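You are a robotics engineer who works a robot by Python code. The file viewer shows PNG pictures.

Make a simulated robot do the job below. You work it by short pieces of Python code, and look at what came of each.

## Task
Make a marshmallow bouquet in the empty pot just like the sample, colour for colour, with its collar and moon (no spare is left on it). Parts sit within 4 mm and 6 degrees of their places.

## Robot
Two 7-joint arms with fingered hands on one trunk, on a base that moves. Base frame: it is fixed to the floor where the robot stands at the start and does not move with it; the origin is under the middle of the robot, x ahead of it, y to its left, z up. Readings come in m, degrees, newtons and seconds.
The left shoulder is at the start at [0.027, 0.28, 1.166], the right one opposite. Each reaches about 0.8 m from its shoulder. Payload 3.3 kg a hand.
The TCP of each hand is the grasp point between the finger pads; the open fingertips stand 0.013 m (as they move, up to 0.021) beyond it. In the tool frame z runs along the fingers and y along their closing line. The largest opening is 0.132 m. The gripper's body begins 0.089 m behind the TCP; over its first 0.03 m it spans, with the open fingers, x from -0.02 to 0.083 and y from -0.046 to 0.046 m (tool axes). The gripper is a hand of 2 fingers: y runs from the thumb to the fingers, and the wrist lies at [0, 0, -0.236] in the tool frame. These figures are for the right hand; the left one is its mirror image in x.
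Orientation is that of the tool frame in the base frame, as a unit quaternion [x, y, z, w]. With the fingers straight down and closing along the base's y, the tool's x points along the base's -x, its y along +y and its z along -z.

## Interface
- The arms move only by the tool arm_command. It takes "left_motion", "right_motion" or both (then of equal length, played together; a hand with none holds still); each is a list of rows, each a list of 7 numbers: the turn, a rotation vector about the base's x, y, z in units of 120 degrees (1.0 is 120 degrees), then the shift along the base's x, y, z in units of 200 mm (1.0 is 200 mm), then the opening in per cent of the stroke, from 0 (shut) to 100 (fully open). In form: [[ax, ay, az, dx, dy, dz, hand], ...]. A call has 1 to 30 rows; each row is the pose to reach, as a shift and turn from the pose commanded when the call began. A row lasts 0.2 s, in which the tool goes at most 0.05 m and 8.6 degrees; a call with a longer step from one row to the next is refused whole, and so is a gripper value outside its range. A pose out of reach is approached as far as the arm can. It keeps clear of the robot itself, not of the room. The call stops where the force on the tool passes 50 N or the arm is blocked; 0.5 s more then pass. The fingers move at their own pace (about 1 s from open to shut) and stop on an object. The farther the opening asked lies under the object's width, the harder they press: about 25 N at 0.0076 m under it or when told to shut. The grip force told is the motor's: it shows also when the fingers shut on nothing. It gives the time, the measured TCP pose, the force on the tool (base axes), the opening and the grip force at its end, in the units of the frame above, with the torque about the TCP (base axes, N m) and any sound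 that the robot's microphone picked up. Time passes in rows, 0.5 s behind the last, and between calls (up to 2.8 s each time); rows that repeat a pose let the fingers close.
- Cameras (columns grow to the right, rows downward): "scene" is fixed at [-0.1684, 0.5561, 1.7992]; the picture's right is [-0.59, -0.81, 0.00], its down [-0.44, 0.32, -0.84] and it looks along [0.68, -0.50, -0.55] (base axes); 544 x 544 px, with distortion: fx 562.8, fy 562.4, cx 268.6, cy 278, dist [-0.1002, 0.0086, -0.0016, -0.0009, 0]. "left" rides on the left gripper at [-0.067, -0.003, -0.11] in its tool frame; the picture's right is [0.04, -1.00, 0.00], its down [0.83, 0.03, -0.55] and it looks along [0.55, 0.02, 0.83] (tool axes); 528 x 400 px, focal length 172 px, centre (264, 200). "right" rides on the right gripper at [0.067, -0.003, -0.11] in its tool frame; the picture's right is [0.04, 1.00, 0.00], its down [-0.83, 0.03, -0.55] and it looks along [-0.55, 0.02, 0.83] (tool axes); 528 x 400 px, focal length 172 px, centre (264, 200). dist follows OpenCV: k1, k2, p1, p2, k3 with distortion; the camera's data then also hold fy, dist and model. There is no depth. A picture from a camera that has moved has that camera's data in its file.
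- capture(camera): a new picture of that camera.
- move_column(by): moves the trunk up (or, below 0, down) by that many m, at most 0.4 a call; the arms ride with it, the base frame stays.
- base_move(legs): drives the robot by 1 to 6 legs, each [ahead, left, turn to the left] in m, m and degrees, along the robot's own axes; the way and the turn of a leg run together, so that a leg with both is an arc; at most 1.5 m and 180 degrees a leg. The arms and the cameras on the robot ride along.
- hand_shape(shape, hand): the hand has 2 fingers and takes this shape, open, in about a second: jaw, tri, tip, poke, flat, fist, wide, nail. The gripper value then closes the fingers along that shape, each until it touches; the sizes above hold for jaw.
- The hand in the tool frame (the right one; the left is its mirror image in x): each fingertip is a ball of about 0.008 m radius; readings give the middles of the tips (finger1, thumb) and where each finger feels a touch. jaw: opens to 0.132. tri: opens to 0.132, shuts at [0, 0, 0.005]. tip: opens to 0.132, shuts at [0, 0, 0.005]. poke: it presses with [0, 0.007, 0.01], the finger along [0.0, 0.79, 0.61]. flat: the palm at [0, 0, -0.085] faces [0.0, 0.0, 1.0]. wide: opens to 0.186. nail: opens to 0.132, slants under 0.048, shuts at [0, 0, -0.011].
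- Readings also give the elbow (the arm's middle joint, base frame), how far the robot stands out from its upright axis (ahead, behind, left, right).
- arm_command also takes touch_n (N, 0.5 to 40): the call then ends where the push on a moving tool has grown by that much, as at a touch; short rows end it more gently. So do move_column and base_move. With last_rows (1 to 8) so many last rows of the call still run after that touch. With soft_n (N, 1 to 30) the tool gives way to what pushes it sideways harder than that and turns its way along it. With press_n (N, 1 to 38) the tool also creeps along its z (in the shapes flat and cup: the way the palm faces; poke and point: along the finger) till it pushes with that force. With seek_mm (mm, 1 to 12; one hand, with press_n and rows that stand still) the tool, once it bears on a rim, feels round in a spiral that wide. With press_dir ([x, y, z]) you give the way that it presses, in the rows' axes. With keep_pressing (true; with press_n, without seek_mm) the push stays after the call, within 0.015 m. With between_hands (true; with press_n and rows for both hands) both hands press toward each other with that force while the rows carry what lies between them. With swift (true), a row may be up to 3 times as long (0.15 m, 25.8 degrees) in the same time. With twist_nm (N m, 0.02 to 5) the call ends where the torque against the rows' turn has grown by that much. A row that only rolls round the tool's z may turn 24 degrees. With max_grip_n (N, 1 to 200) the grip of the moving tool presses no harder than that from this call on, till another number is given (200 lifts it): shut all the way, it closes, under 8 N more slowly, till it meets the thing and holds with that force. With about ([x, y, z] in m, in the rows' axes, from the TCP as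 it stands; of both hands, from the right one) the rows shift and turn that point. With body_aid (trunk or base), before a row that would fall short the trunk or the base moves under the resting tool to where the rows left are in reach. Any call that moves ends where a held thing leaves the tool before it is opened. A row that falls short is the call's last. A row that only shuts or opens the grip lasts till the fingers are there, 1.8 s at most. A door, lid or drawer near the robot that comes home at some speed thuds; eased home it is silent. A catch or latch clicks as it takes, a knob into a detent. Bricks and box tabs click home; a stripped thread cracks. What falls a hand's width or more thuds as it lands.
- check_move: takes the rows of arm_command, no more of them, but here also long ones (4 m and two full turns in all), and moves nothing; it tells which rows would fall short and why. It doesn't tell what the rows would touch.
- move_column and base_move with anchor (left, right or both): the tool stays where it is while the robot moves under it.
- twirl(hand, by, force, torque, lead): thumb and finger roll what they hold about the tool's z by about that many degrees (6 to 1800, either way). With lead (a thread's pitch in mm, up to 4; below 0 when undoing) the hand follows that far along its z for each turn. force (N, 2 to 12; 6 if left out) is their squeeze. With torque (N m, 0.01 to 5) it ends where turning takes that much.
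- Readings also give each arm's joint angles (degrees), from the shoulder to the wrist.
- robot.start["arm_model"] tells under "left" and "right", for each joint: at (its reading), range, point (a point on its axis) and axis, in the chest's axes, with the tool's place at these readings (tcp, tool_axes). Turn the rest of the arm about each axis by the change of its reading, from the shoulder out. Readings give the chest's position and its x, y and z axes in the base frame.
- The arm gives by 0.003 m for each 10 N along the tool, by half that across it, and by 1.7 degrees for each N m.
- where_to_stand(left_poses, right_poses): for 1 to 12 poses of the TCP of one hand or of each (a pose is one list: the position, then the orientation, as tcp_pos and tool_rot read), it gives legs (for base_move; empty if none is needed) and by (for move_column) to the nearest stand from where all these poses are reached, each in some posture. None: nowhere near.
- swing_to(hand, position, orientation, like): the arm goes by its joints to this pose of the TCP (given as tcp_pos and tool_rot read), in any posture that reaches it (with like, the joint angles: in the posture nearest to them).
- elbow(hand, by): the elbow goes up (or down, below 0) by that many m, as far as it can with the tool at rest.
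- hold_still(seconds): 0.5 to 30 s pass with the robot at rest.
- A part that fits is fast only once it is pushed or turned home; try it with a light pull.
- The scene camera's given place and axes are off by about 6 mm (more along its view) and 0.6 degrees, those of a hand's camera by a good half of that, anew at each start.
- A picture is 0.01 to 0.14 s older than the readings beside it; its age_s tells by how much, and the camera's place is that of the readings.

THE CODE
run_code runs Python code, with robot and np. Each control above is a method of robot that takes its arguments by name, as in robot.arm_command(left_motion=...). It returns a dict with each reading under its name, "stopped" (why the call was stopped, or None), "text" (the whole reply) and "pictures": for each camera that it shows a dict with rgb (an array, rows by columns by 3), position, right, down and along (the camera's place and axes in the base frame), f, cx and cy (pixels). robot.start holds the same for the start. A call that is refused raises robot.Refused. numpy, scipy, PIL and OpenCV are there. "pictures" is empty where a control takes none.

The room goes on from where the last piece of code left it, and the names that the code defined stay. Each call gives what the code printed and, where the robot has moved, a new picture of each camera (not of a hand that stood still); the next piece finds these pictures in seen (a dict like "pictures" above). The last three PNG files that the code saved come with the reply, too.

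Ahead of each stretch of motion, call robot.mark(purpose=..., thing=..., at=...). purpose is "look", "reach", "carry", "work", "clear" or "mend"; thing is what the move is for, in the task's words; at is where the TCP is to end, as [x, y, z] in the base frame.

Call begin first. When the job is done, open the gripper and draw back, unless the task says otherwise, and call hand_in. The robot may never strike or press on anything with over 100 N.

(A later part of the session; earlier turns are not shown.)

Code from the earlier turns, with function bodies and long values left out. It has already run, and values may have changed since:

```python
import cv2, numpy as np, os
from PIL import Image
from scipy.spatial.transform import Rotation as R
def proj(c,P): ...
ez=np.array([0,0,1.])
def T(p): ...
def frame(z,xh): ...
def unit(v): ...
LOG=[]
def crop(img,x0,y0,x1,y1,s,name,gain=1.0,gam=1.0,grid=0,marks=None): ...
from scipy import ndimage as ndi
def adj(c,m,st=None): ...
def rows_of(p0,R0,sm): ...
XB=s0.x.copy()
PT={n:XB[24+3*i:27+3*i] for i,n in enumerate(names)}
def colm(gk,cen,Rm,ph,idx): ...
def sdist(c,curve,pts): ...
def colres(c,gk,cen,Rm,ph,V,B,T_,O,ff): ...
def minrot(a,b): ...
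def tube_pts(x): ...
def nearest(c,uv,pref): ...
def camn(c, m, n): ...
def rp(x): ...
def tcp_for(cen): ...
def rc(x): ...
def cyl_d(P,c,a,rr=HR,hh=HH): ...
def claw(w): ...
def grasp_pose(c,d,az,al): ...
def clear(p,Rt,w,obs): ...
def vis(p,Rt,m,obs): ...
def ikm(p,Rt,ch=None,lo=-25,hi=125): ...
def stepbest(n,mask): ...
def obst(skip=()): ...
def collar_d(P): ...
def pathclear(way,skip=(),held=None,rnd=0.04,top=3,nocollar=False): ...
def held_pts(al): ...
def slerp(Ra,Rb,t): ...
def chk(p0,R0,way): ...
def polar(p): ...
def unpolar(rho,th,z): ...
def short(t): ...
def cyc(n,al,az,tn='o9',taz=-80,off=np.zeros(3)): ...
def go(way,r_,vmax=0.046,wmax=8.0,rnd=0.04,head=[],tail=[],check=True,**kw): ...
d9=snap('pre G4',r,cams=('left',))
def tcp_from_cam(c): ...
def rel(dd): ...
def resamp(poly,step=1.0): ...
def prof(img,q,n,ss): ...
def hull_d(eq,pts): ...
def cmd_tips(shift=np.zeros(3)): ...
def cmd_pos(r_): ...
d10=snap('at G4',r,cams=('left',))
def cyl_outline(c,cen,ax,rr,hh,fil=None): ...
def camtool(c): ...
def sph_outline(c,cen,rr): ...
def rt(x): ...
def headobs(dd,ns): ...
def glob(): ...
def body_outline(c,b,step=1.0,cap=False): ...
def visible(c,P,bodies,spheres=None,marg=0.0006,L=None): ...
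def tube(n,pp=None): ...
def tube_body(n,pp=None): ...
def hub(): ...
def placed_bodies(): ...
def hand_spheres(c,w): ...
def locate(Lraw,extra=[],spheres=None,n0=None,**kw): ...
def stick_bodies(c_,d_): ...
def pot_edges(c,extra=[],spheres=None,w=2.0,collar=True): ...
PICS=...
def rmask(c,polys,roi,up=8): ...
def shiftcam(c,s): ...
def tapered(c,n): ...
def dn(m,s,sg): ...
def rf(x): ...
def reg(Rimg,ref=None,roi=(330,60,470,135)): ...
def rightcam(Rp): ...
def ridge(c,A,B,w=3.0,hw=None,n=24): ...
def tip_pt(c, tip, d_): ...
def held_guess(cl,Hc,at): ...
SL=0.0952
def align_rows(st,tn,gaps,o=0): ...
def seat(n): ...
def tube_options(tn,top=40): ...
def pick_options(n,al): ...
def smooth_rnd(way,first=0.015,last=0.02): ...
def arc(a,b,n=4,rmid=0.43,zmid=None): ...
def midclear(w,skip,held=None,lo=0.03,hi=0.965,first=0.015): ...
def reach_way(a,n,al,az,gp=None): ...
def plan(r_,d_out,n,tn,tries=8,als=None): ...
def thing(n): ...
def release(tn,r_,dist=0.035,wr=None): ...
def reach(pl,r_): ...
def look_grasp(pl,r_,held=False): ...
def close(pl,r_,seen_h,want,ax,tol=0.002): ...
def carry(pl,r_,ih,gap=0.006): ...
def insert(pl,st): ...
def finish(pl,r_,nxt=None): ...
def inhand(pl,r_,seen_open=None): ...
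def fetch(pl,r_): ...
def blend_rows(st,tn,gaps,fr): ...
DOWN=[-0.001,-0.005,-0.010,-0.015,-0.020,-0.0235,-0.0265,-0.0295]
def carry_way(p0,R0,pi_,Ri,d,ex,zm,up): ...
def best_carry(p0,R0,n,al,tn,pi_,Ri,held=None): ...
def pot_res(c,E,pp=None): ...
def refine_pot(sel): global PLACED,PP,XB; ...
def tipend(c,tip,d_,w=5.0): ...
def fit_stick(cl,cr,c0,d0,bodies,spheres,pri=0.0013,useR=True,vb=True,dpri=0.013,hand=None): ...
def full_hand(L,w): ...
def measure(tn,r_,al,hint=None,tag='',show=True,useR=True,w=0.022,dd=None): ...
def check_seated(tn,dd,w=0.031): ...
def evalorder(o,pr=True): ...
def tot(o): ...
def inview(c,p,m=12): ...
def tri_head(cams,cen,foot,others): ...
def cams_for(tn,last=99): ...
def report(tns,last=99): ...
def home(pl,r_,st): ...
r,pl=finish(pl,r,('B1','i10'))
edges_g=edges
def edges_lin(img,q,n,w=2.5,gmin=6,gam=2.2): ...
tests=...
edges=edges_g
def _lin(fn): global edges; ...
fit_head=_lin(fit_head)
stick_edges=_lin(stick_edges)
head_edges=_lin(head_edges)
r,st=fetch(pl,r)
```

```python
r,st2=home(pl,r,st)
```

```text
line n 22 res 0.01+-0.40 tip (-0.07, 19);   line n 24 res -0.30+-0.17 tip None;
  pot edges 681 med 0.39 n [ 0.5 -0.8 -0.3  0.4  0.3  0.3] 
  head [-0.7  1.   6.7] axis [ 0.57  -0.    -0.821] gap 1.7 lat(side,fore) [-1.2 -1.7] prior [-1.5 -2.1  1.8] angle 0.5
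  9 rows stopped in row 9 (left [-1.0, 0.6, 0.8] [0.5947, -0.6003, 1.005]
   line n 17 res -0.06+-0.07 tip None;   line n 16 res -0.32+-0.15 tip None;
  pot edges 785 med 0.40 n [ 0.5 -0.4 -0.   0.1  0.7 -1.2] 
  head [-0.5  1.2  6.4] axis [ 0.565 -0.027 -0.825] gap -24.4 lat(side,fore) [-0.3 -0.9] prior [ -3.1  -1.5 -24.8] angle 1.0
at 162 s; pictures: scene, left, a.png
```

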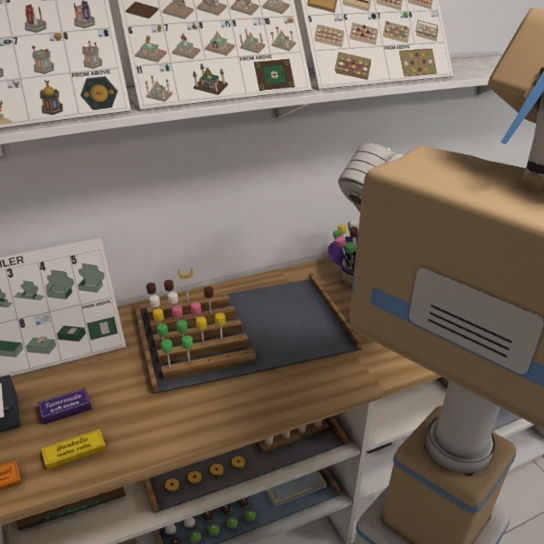

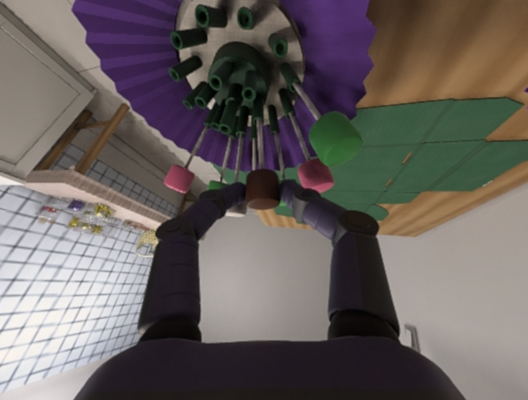

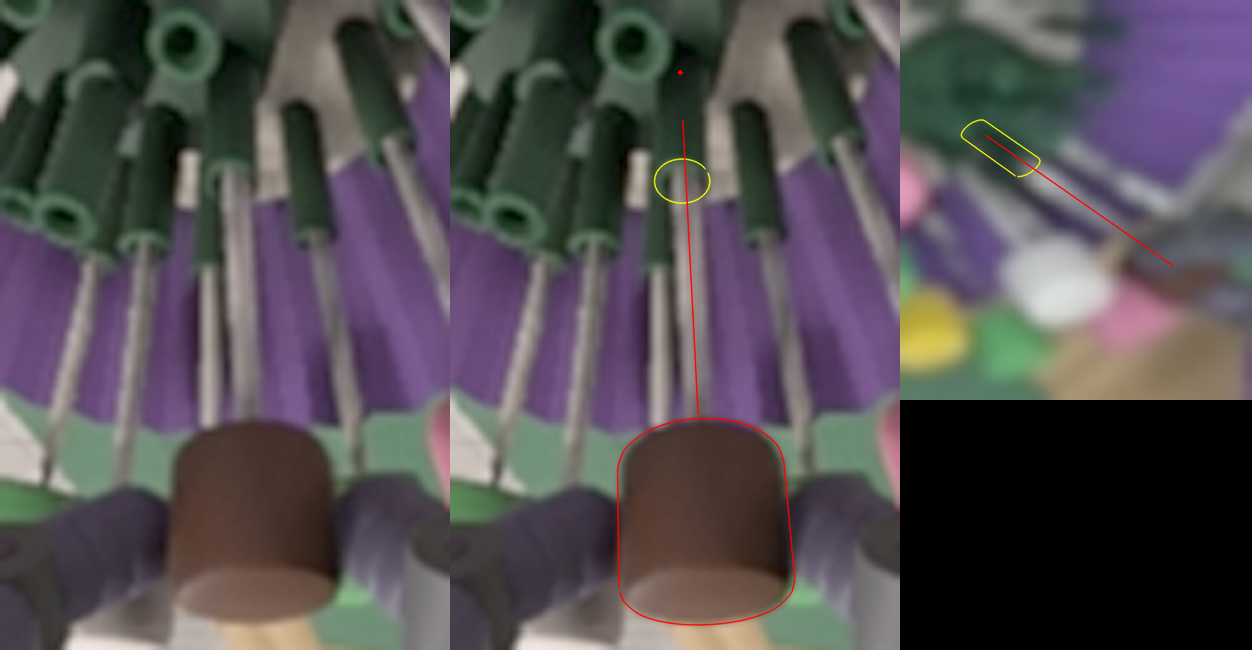

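```python
def home(pl,r_,st):
    tn=pl['tn'];m,d=tube(tn);PICS.append(st['pic']);g0=st['gap'];er=np.zeros(3) if tn=='c' else unit(np.cross(np.cross(ez,d),d))
    Ft=frame(d,st['Rw'][:,1])
    def rows(st,gs,fr,r_):
        t=cmd_pos(r_)-st['pw'];t-=d*(t@d);e=st['lat']+0.45*t   # part of the tracking error goes away by itself
        n=np.linalg.norm(e);corr=e*max(0,n-0.0004)/max(n,1e-6);print('  cmd-true',(Ft.T@t*1000).round(1)[:2],'correct by',(-Ft.T@corr*1000).round(1)[:2])
        c_,d_,pw=st['c'],st['d'],st['pw'];rv=R.from_matrix(minrot(d_,d)).as_rotvec();an=np.linalg.norm(rv);rv=rv*max(0,an-0.012)/max(an,1e-6);tip=c_-SL*d_;o=[]
        for g_,f_ in zip(gs,fr):
            dR=R.from_rotvec(rv*f_).as_matrix();o.append((m+g_*d+st['lat']-f_*corr+dR@(pw-tip)+er*0.0007*np.clip((-g_-0.005)/0.012,0,1),dR,0))
        return rows_of(pw,np.eye(3),o)
    if np.linalg.norm(st['lat'])>0.0035:
        r_=robot.arm_command(left_motion=rows(st,[0.35*0.004+0.65*g0,0.7*0.004+0.3*g0,0.004],[0.6,0.95,1],r_));st=measure(tn,r_,pl['al'],st,show=False)
        if np.linalg.norm(st['lat'])>0.003: print('OFF');return r_,st
        gs=[min(st['gap']-0.001,0.002)]+DOWN;fr=[0.8]+[1]*8
    else: gs=[0.35*0.003+0.65*g0,0.7*0.003+0.3*g0,0.003]+DOWN;fr=[0.6,0.95]+[1]*9
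    robot.mark(purpose='work',thing=thing(tn),at=(st['pw']-(st['gap']+0.0255)*d).tolist())
    r_=robot.arm_command(left_motion=rows(st,gs,fr,r_),touch_n=3);print(' ',len(gs),'rows',r_['stopped'] and r_['stopped'][:22],r_['left_contact_force'],r_['left_tcp_pos'])
    return r_,measure(tn,r_,pl['al'],st,tag='in')
r,pl=finish(pl,r,('B0','i6'));print(pl)
if pl: r=reach(pl,r);seen_h,want,ax,ct=look_grasp(pl,r)
```

```text
B0 i6 al 35 az 5 taz -85 (18.1, 42) (9.0, 45.0, 27) ok
  reach [(16.8, 'i10', 0.02), (33.0, 'o11', 0.04), (33.7, 'i8', 0.02)] carry [(16.0, 'i10', 0.89), (16.9, 'i8', 0.94), (20.5, 'tc', 0.92), (0, 0.005)]
t 163.7 stop None p [0.5991, -0.6045, 1.04] F [-0.3, -0.5, -0.6] open 0.0298 grip 0.0 q [42.2, -9.7, 59.4, 79.6, -29.9, -104.5, -140.3] chest z 1.4183
   left joints allow a turn about the tool's z of [70.0, -360.0]
  i10 rests: depth 25.1 r 43.6 z 998.9 azimuth off 1.0 mm tilt 14.1 off-axis 3.3
{'n': 'B0', 'tn': 'i6', 'al': 35, 'az': 5, 'taz': -85}
[(17.4, 'i10', 0.02), (33.4, 'o11', 0.04), (33.7, 'i8', 0.02)] off [0.7 0.2 0.9]
18 rows t 168.4 stop None p [0.9447, -0.0863, 0.9315] F [0.5, -0.5, 0.1] open 0.0359 grip 0.1 q [7.1, 11.7, 93.0, 81.6, 2.4, -58.4, -103.5] chest z 1.4182
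   left joints allow a turn about the tool's z of [210.0, -360.0]
  head in tool: map [ 0.4 -1.   6.6] seen [-0.3  0.7  7.1] wanted [-1.1 -0.   6.6] fit 0.15
at 168 s; pictures: scene, left, c.png, b.png
```

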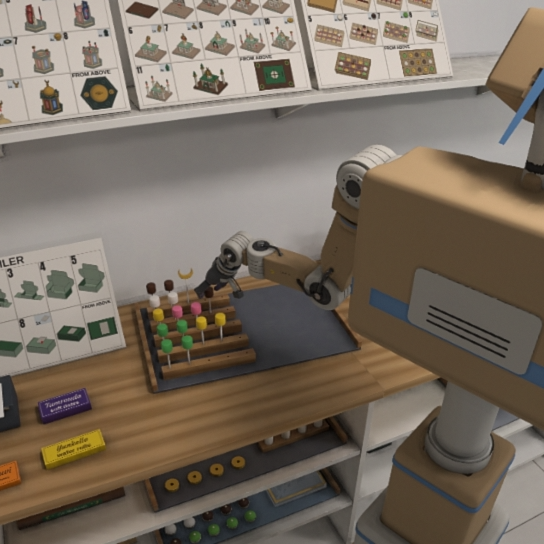

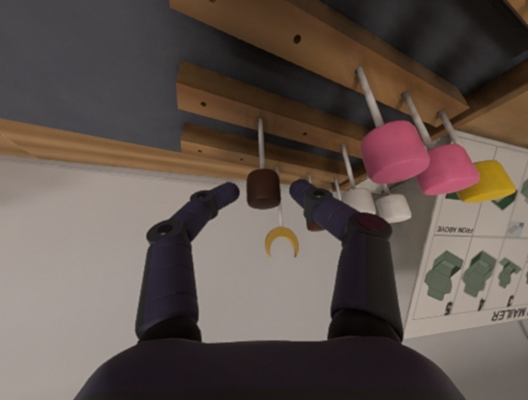

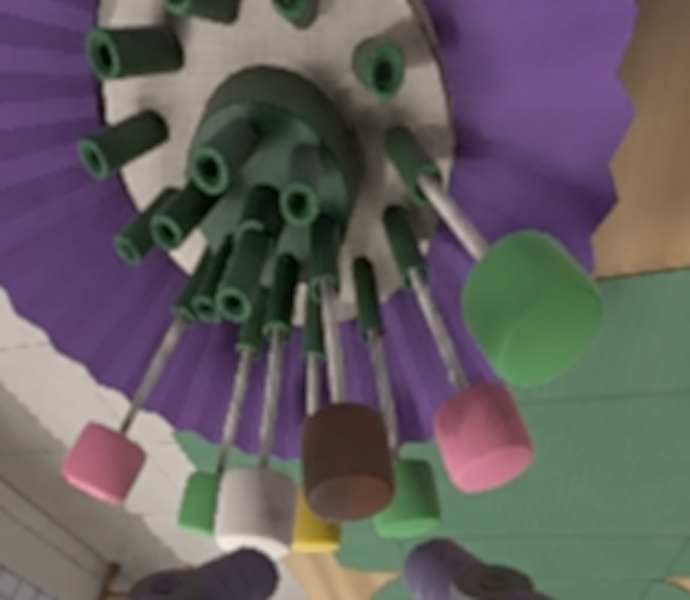

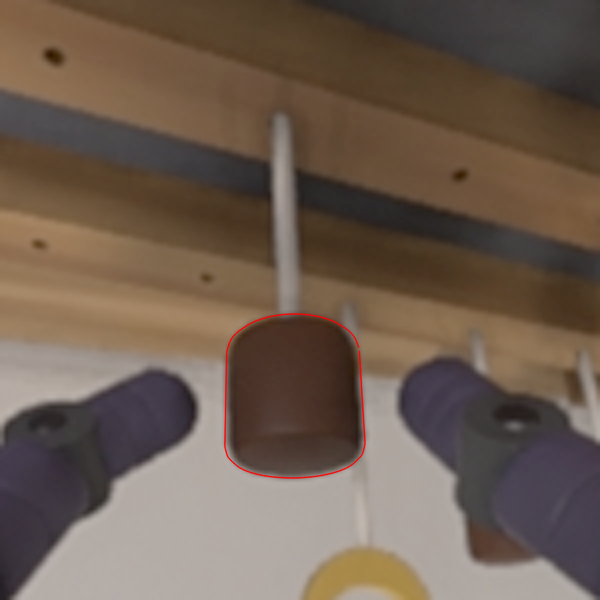

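```python
r,st=fetch(pl,r)
```

```text
t 169.5 stop None p [0.9446, -0.0864, 0.9315] F [0.0, -0.2, 0.9] open 0.0206 grip 7.7 q [7.1, 11.7, 93.1, 81.6, 2.4, -58.4, -103.5] chest z 1.4182
   left_mean force [0.01, 0.14, 0.13]
   left_touch [[0.0006, 0.0144, 0.0055], [0.0, -0.0118, 0.0057]]
   right_mean force [0.1, -0.07, -0.03]
   left joints allow a turn about the tool's z of [210.0, -360.0]
  head in tool: map [ 0.5 -1.   6.7] seen [0.6 1.  7.4] wanted [-1.1 -0.   6.6] fit 0.18
  in hand [0.2 1.  6.8] [ 0.57  -0.01  -0.821]
[(16.7, 'i10', 0.89), (18.1, 'i8', 0.94), (24.1, 'o11', 0.83), (0, 0.005)] off [-1.8 -0.1 -0.8]
21 rows t 174.2 stop None p [0.5166, -0.5913, 1.0412] F [0.2, -0.3, -0.9] open 0.0197 grip 8.3 q [13.8, 16.2, -22.7, 109.5, -5.5, -87.7, -68.2] chest z 1.419
   left_touch [[0.0012, 0.0143, 0.0061], [0.0001, -0.0117, 0.0056]]
   left joints allow a turn about the tool's z of [160.0, -310.0]
   line n 24 res -0.03+-0.37 tip (-0.21, 9);   line n 16 res -0.82+-0.11 tip None;
  pot edges 637 med 0.45 n [ 0.1 -0.6 -0.8 -0.6 -0.3  3.7] 
  head [0.7 1.2 6.7] axis [ 0.585 -0.023 -0.81 ] gap 10.2 lat(side,fore) [0.9 1.8] prior [-0.6  3.1  9.8] angle 0.9
at 174 s; pictures: scene, left, b.png, a.png
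```

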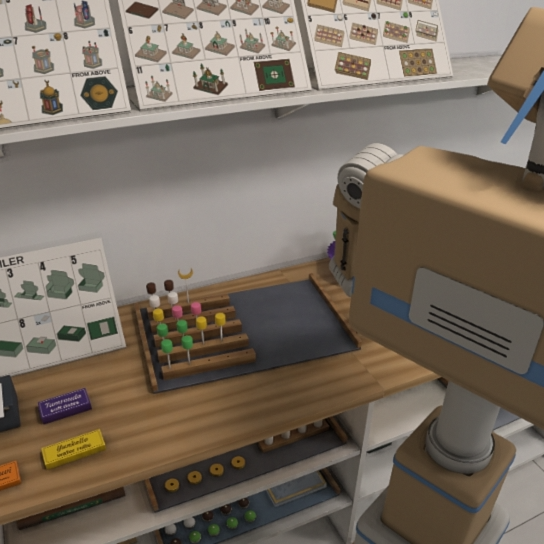

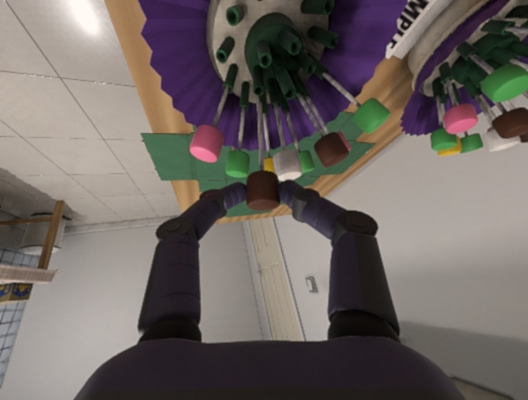

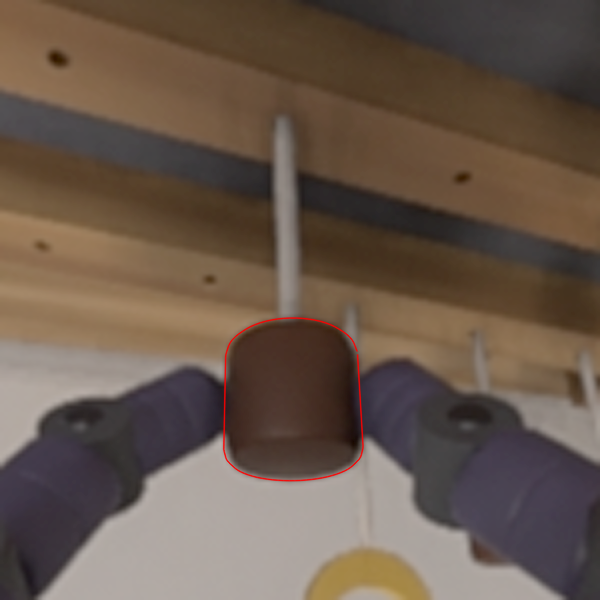

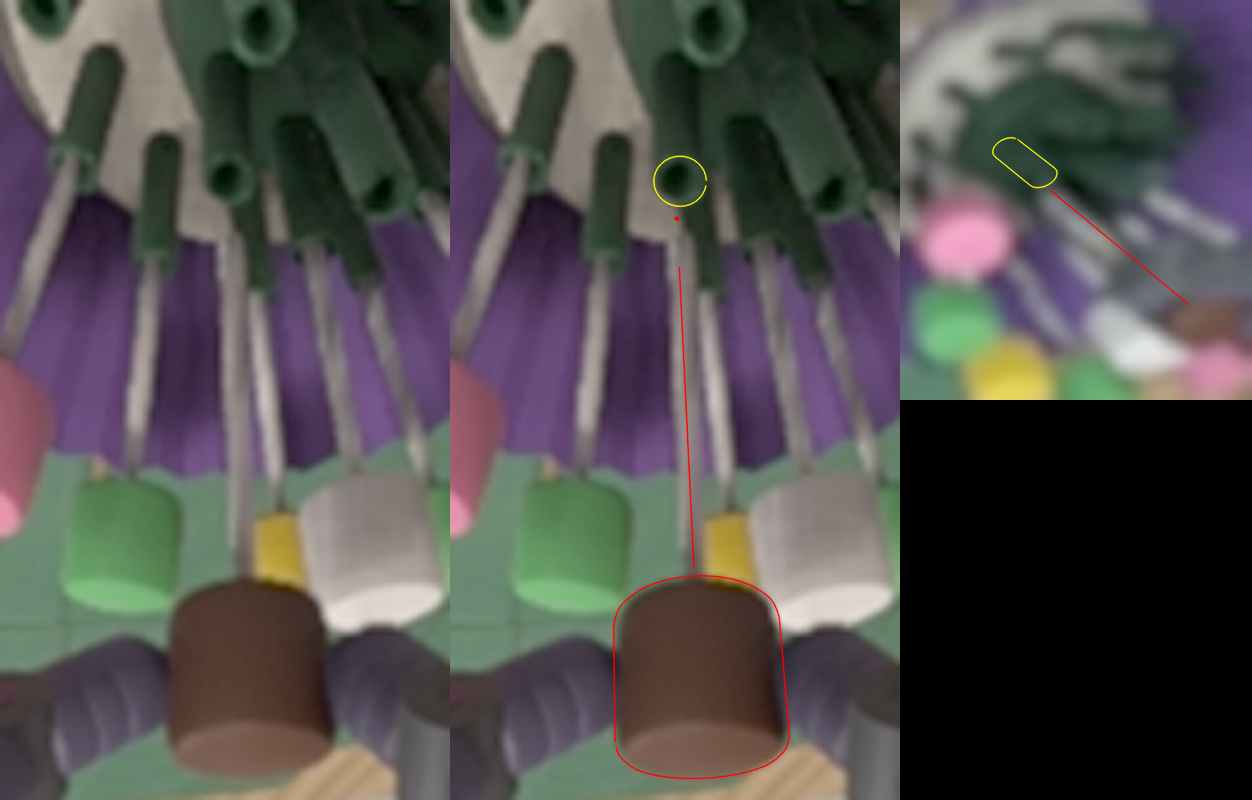

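```python
r,st2=home(pl,r,st)
```

```text
cmd-true [-0.2 -2.6] correct by [-0.5 -0.3]
  11 rows stopped in row 6 (left [-0.2, 0.1, 0.6] [0.5177, -0.5899, 1.0345]
   line n 21 res 0.04+-0.48 tip (0.16, 19);   line n 18 res 0.02+-0.12 tip None;
  pot edges 609 med 0.44 n [ 0.8 -0.3 -1.1 -0.  -1.3  2.4] 
  head [1.4 1.  7.3] axis [ 0.568 -0.024 -0.823] gap 2.8 lat(side,fore) [0.2 4.6] prior [0.3 1.7 3. ] angle 0.8
at 176 s; pictures: scene, left, a.png
```

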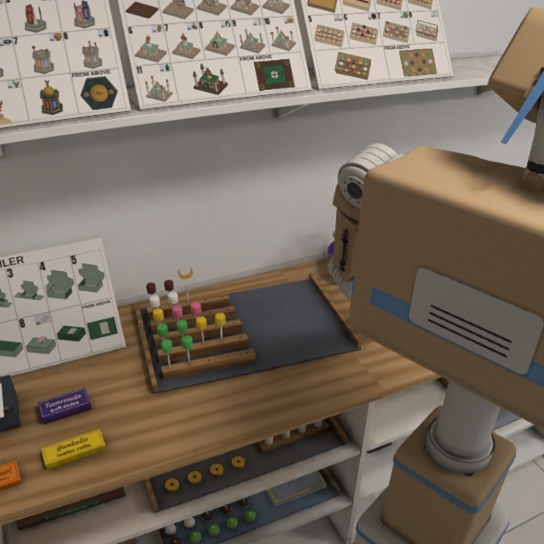

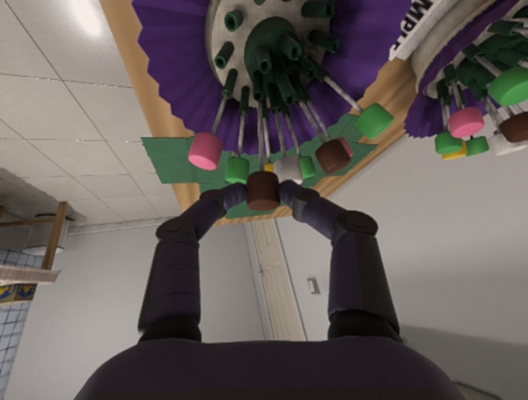

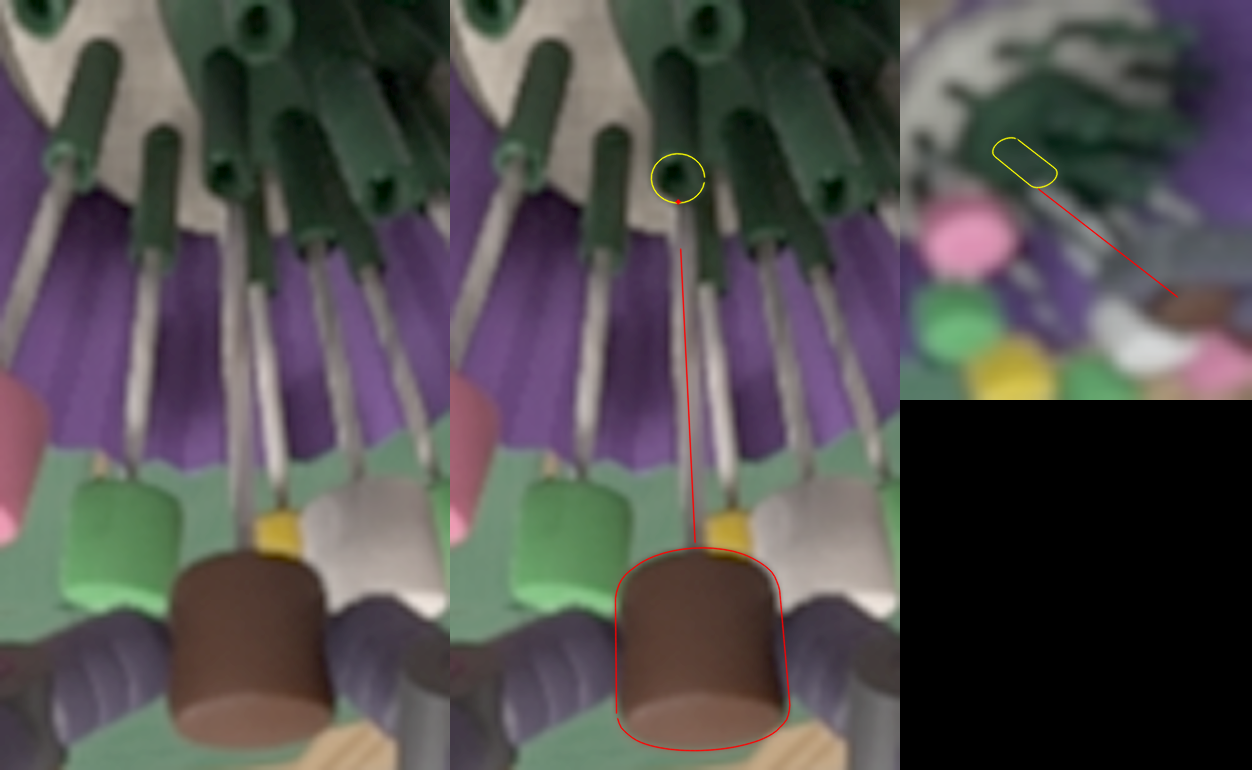

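```python
import inspect
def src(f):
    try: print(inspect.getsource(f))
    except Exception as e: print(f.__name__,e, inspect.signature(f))
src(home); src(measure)
print(r['text'][:900])
```

```text
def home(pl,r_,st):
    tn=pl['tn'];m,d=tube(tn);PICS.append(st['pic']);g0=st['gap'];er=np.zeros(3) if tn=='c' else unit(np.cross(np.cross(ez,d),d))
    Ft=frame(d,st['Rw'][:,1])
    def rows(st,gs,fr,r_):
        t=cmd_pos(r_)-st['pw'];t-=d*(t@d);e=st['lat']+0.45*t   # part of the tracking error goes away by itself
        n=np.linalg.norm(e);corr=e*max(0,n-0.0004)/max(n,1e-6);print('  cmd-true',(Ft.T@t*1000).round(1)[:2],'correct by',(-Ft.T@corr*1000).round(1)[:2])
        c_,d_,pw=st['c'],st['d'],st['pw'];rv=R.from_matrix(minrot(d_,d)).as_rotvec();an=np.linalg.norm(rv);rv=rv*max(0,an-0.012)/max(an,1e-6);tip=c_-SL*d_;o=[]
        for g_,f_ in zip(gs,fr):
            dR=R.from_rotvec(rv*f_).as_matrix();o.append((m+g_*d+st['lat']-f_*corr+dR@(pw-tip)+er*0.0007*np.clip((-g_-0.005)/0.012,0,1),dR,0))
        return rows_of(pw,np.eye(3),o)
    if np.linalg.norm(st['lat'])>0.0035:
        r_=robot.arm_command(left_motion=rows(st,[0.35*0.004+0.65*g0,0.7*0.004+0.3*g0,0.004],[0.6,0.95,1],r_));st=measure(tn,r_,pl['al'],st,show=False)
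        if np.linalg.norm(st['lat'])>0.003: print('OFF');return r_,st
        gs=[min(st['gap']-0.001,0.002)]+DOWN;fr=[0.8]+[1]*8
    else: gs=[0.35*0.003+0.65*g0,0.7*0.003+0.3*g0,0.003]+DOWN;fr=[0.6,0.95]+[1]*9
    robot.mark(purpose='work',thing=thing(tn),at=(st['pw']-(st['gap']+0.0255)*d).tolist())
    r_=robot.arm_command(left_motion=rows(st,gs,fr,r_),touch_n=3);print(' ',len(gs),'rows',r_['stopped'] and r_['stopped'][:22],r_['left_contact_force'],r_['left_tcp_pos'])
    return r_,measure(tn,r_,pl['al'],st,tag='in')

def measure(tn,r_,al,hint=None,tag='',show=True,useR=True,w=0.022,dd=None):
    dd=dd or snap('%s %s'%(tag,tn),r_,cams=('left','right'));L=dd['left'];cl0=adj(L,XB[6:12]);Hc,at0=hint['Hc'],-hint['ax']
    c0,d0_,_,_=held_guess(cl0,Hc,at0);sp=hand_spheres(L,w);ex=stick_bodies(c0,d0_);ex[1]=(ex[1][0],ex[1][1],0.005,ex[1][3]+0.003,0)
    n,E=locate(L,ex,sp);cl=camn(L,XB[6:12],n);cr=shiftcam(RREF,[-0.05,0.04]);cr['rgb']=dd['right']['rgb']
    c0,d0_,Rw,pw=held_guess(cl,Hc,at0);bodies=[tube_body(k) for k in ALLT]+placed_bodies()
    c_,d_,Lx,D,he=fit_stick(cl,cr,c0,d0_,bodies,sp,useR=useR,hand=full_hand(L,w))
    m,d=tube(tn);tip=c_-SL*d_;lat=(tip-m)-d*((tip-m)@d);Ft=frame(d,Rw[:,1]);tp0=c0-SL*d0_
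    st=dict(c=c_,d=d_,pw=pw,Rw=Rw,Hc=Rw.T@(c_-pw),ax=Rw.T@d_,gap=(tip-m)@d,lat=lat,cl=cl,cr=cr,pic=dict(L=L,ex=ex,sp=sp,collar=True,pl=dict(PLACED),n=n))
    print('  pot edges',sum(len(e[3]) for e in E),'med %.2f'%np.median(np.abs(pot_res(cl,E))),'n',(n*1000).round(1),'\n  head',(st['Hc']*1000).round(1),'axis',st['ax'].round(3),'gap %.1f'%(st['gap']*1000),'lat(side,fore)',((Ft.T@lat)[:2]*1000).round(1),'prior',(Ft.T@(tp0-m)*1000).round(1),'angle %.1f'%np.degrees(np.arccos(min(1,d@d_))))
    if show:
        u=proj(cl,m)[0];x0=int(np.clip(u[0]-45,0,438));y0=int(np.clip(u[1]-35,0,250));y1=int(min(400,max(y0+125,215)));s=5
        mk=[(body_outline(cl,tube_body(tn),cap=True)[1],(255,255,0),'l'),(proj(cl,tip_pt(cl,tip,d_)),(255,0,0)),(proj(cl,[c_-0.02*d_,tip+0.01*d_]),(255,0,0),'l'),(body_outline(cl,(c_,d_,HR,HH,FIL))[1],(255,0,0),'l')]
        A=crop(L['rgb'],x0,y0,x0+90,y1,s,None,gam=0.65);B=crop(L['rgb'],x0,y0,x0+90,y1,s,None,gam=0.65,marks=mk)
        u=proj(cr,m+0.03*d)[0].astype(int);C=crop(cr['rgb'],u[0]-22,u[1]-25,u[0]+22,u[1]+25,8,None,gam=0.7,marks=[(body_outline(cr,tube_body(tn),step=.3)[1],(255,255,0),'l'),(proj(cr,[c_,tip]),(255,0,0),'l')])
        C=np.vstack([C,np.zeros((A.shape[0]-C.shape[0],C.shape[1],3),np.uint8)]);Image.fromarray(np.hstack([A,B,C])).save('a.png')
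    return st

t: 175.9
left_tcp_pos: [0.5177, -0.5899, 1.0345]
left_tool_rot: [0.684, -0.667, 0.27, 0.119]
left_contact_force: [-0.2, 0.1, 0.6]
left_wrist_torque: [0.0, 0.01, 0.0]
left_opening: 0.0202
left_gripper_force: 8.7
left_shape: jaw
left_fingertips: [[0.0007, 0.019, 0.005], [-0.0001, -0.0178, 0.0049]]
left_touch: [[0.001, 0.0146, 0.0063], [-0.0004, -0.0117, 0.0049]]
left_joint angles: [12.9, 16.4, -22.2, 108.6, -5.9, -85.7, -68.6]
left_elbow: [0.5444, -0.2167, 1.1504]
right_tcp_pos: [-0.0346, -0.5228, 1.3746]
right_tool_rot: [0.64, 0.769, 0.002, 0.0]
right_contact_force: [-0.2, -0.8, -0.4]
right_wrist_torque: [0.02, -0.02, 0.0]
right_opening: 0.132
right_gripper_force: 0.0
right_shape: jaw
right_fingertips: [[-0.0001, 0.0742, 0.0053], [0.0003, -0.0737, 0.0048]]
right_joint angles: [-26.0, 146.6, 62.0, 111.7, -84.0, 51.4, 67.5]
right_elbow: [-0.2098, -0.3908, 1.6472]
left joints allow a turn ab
at 176 s; pictures: none, as the robot has not moved
```

```python
print(DOWN)
L=st2['pic']['L'];cl=st2['cl'];m,d=tube('i6')
u=proj(cl,m)[0];x0=int(u[0]-18);y0=int(u[1]-14)
tip=st2['c']-SL*st2['d']
A=crop(L['rgb'],x0,y0,x0+36,y0+44,14,None,gam=0.65)
B=crop(L['rgb'],x0,y0,x0+36,y0+44,14,None,gam=0.65,marks=[(body_outline(cl,tube_body('i6'),cap=True)[1],(255,255,0),'l'),(proj(cl,tip_pt(cl,tip,st2['d'])),(255,0,0)),(proj(cl,tip_pt(cl,m+st2['gap']*d,d)),(0,255,255))])
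L0=st['pic']['L'];cl0=st['cl'];tip0=st['c']-SL*st['d']
C=crop(L0['rgb'],x0,y0,x0+36,y0+44,14,None,gam=0.65,marks=[(body_outline(cl0,tube_body('i6'),cap=True)[1],(255,255,0),'l'),(proj(cl0,tip_pt(cl0,tip0,st['d'])),(255,0,0))])
Image.fromarray(np.hstack([A,B,C])).save('a.png')
```

```text
[-0.001, -0.005, -0.01, -0.015, -0.02, -0.0235, -0.0265, -0.0295]
at 176 s; pictures: a.png
```

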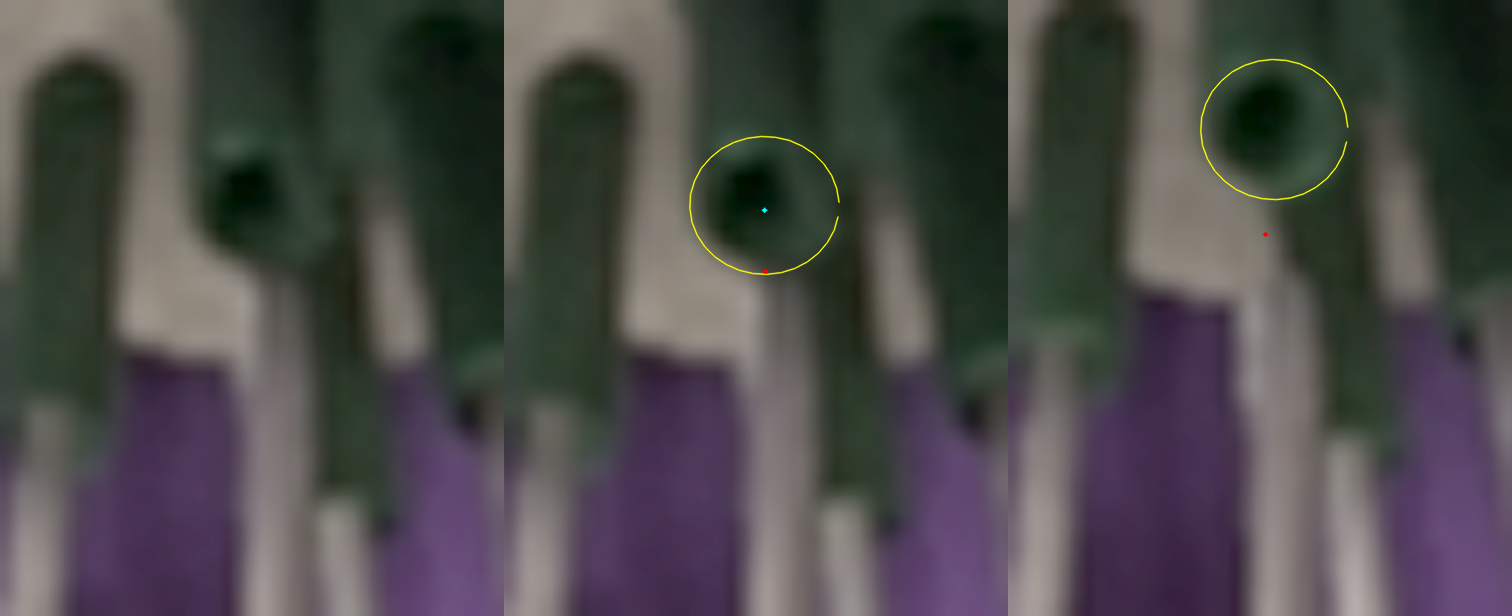

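```python
robot.mark(purpose='mend',thing=thing('i6'),at=(st2['pw']-st2['lat']).tolist())
st=st2
r,st2=home(pl,r,st)
```

```text
cmd-true [-0.1 -3.2] correct by [-0.2 -2.8]
   line n 22 res 0.01+-0.47 tip (-0.04, 27);   line n 18 res -0.30+-0.44 tip None;
  pot edges 643 med 0.42 n [-1.3  0.4 -0.2  0.2  0.2  1.8] 
  head [1.3 1.1 7.5] axis [ 0.567 -0.026 -0.823] gap 3.8 lat(side,fore) [ 0.8 -0.1] prior [ 0.6 -0.2  4. ] angle 1.0
  cmd-true [-0.6 -0.9] correct by [-0.2  0.2]
  9 rows stopped in row 9 (left [-0.2, -0.6, 1.7] [0.5215, -0.5857, 1.0055]
   line n 16 res -0.04+-0.18 tip None;   line n 8 res 0.30+-0.04 tip None;
  pot edges 716 med 0.44 n [-0.3 -1.  -1.  -0.9 -0.4  2.6] 
  head [1.3 1.1 7.3] axis [ 0.568 -0.024 -0.823] gap -25.3 lat(side,fore) [1.2 1.3] prior [  1.3   1.4 -25.4] angle 0.8
at 180 s; pictures: scene, left, a.png
```

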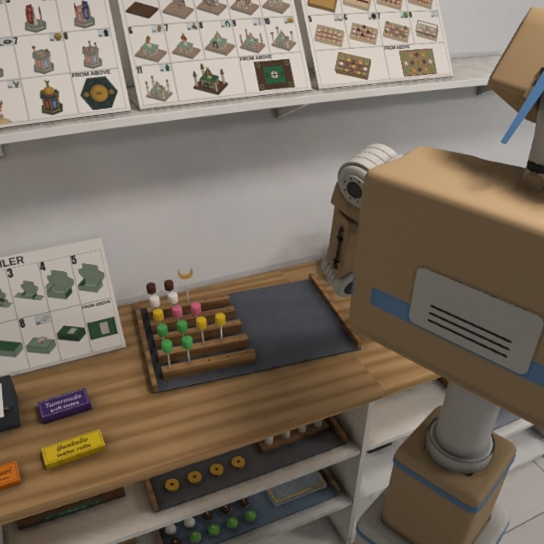

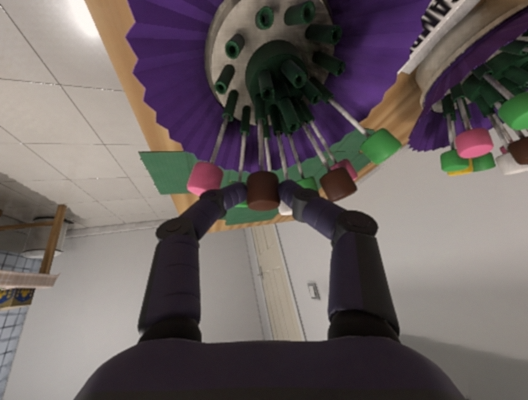

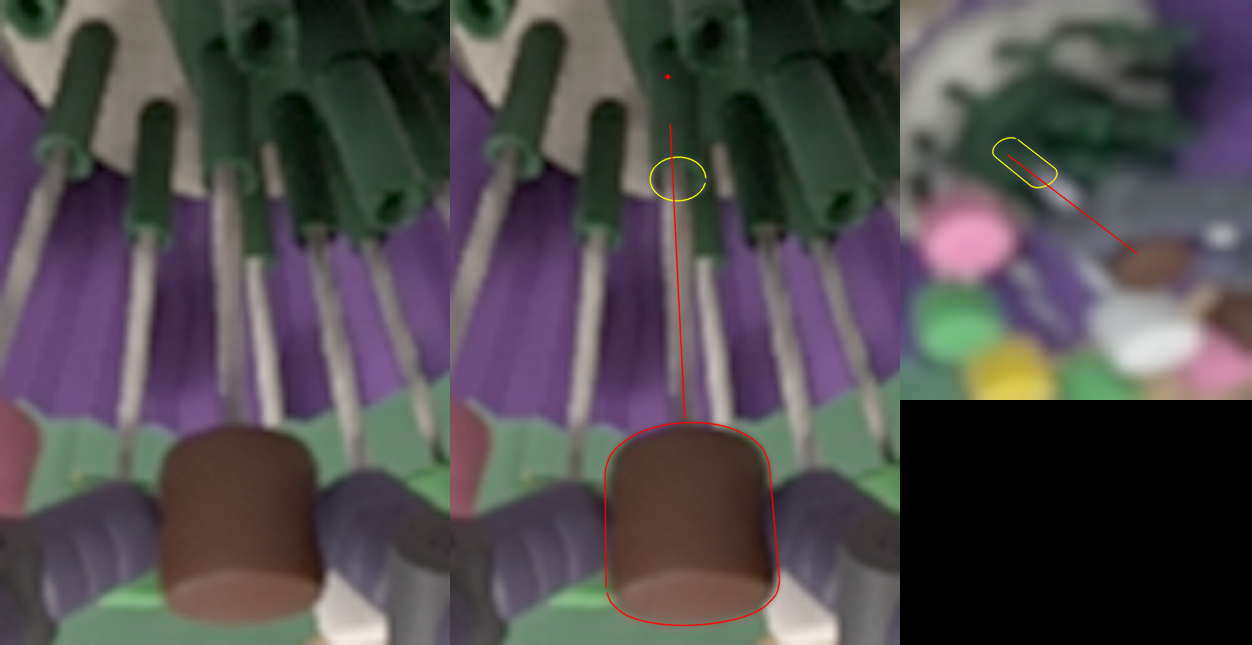

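```python
r,pl=finish(pl,r,('G6','o5')); print(pl)
if pl: r=reach(pl,r);seen_h,want,ax,ct=look_grasp(pl,r)
```

```text
G6 o5 al 30 az 35 taz -80 (10.3, 34) (20.8, 50.0, 20) ok
  reach [(15.5, 'i6', 0.04), (30.1, 'i8', 0.05), (31.5, 'i10', 0.04)] carry [(18.9, 'tc', 0.91), (19.3, 'i6', 0.93), (23.8, 'ti4', 0.93), (0.075, 0)]
t 181.9 stop None p [0.5128, -0.5876, 1.039] F [-0.1, -0.1, -0.2] open 0.0304 grip 0.0 q [13.2, 16.5, -22.7, 110.0, -6.4, -87.4, -67.6] chest z 1.419
   left joints allow a turn about the tool's z of [160.0, -310.0]
  i6 rests: depth 25.5 r 42.5 z 998.6 azimuth off 0.7 mm tilt 12.8 off-axis 2.0
{'n': 'G6', 'tn': 'o5', 'al': 30, 'az': 35, 'taz': -80}
[(15.2, 'i6', 0.04), (29.7, 'i8', 0.02), (31.8, 'i10', 0.04)] off [-2.7 -0.9 -0.6]
21 rows t 186.7 stop None p [0.858, 0.0467, 0.9345] F [0.2, -1.0, 0.7] open 0.0357 grip 0.1 q [-4.0, 5.7, 95.0, 90.8, 17.1, -67.7, -87.1] chest z 1.4197
   left joints allow a turn about the tool's z of [220.0, -360.0]
  head in tool: map [-2.9 -4.9  6.3] seen [-3.  -2.7  6.1] wanted [-1.  -0.   6.7] fit 0.17
at 187 s; pictures: scene, left, c.png, b.png
```

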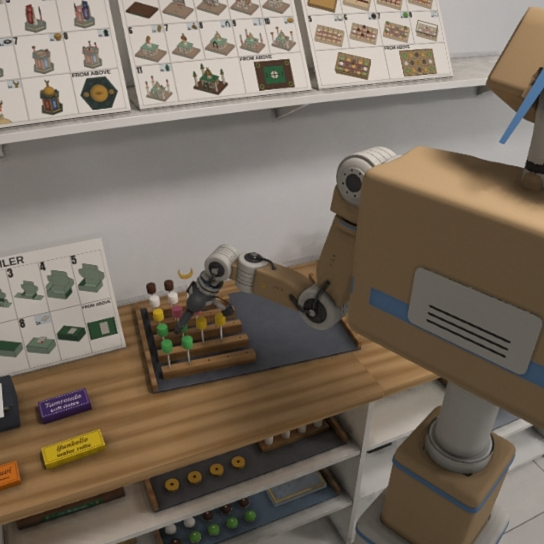

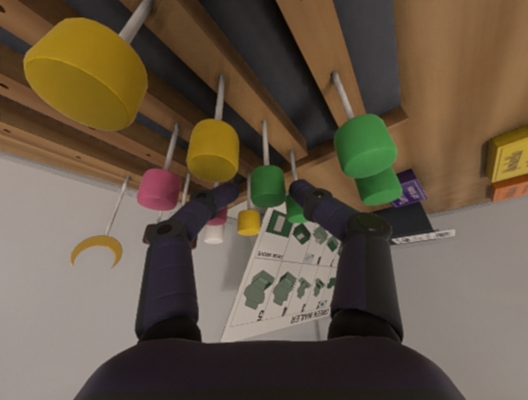

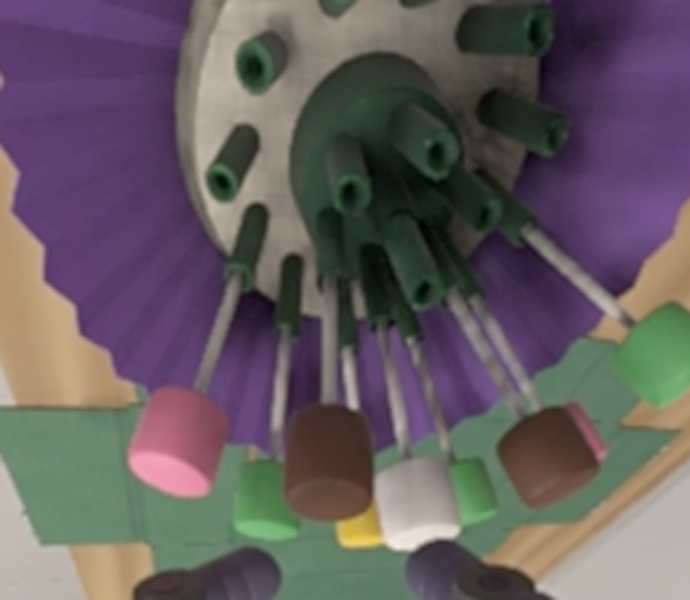

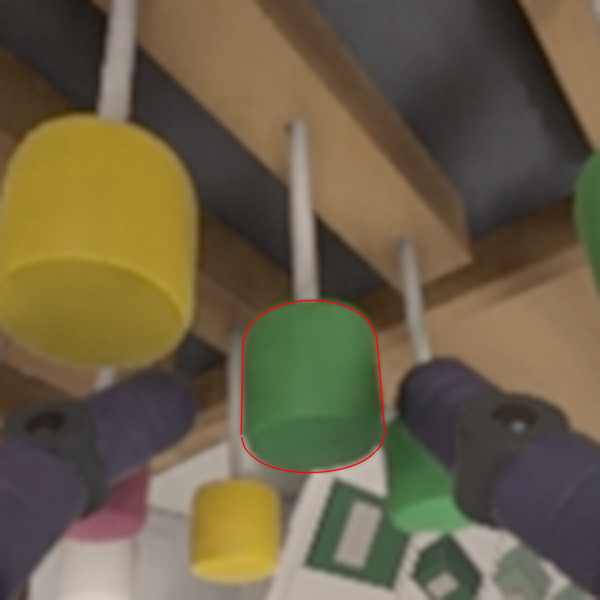

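```python
r,st=fetch(pl,r)
```

```text
corrected [-2.  -2.7 -0.6]
t 188.3 stop None p [0.8541, 0.0478, 0.9329] F [0.6, 0.4, -0.3] open 0.0215 grip 8.2 q [-3.9, 5.0, 95.6, 91.5, 16.6, -67.8, -87.2] chest z 1.4197
   left_touch [[0.0008, 0.0142, 0.0048], [0.0011, -0.0119, 0.0052]]
   left joints allow a turn about the tool's z of [220.0, -360.0]
  head in tool: map [ 0.1 -0.   7.2] seen [0.3 1.2 7.5] wanted [-1.  -0.   6.7] fit 0.23
  in hand [-0.4  1.1  6.3] [ 0.499 -0.01  -0.867]
[(19.6, 'i6', 0.93), (21.7, 'tc', 0.91), (26.1, 'Y0', 0.16), (0.075, 0)] off [ 1.5 -1.5  0.6]
25 rows t 193.8 stop None p [0.4613, -0.5572, 1.0153] F [-0.1, -0.3, -0.8] open 0.0217 grip 7.8 q [32.8, 26.2, -65.3, 107.5, -24.2, -97.0, -11.8] chest z 1.4203
   left_touch [[0.0006, 0.0139, 0.0046], [0.0006, -0.0124, 0.0051]]
   left joints allow a turn about the tool's z of [190.0, -240.0]
   line n 17 res -0.08+-0.19 tip (-0.01, 21);   line n 0 res 0.00+-0.00 tip None;
  pot edges 559 med 0.36 n [ 0.3  0.3  0.9 -0.8 -1.7  3. ] 
  head [0.6 1.  7. ] axis [ 0.501 -0.016 -0.865] gap 15.2 lat(side,fore) [0.1 3.8] prior [-0.4  3.  15.3] angle 0.2
at 194 s; pictures: scene, left, b.png, a.png
```

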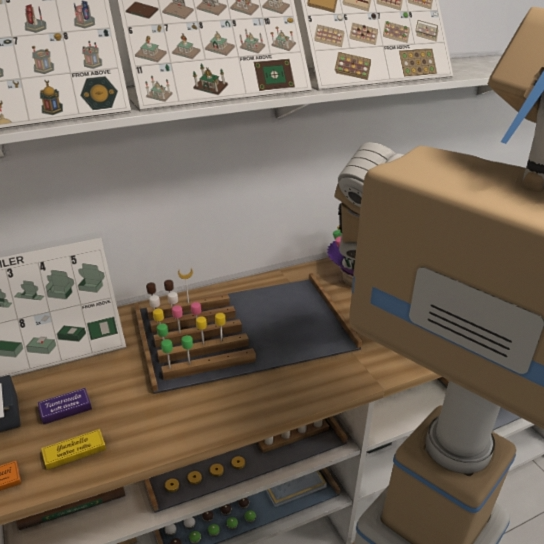

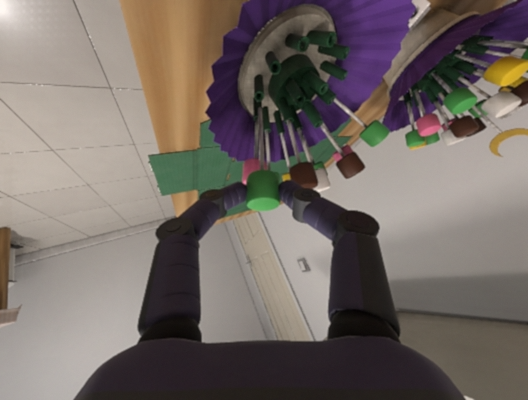

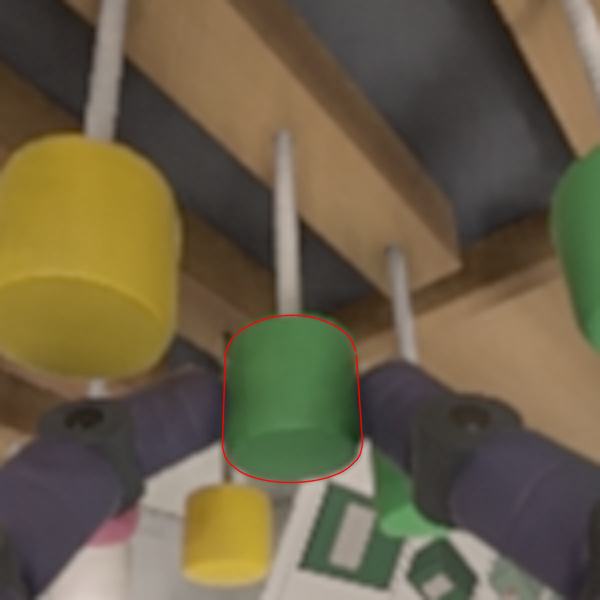

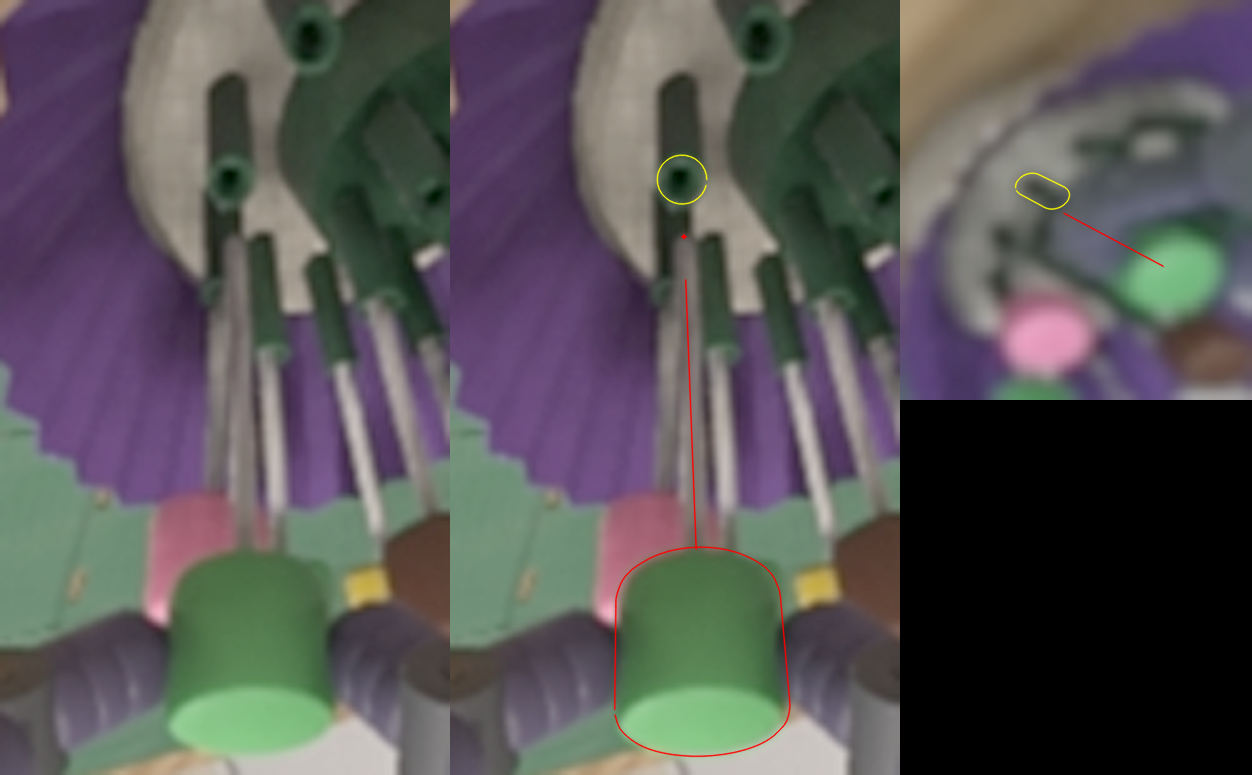

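```python
r,st2=home(pl,r,st)
```

```text
cmd-true [ 0.9 -2.5] correct by [-0.4 -2.3]
   line n 20 res 0.00+-0.72 tip (-0.03, 16);   line n 0 res 0.00+-0.00 tip None;
  pot edges 509 med 0.35 n [ 0.4  0.2  0.5 -0.9 -0.8  2.2] 
  head [0.8 1.1 7.1] axis [ 0.503 -0.02  -0.864] gap 4.0 lat(side,fore) [ 1.9 -0.6] prior [ 1.5 -0.7  4. ] angle 0.5
  cmd-true [-0.9 -0.5] correct by [-1.1  0.6]
  9 rows stopped in row 9 (left [0.9, 0.3, 1.3] [0.4761, -0.5574, 0.9782]
   line n 10 res 0.02+-0.37 tip None;   line n 0 res 0.00+-0.00 tip None;
  pot edges 565 med 0.33 n [ 0.4 -0.  -0.8 -1.2  0.   1.5] 
  head [1.3 1.2 7.5] axis [ 0.503 -0.013 -0.864] gap -24.3 lat(side,fore) [1.  0.9] prior [  1.5   0.2 -24.1] angle 0.3
at 197 s; pictures: scene, left, a.png
```

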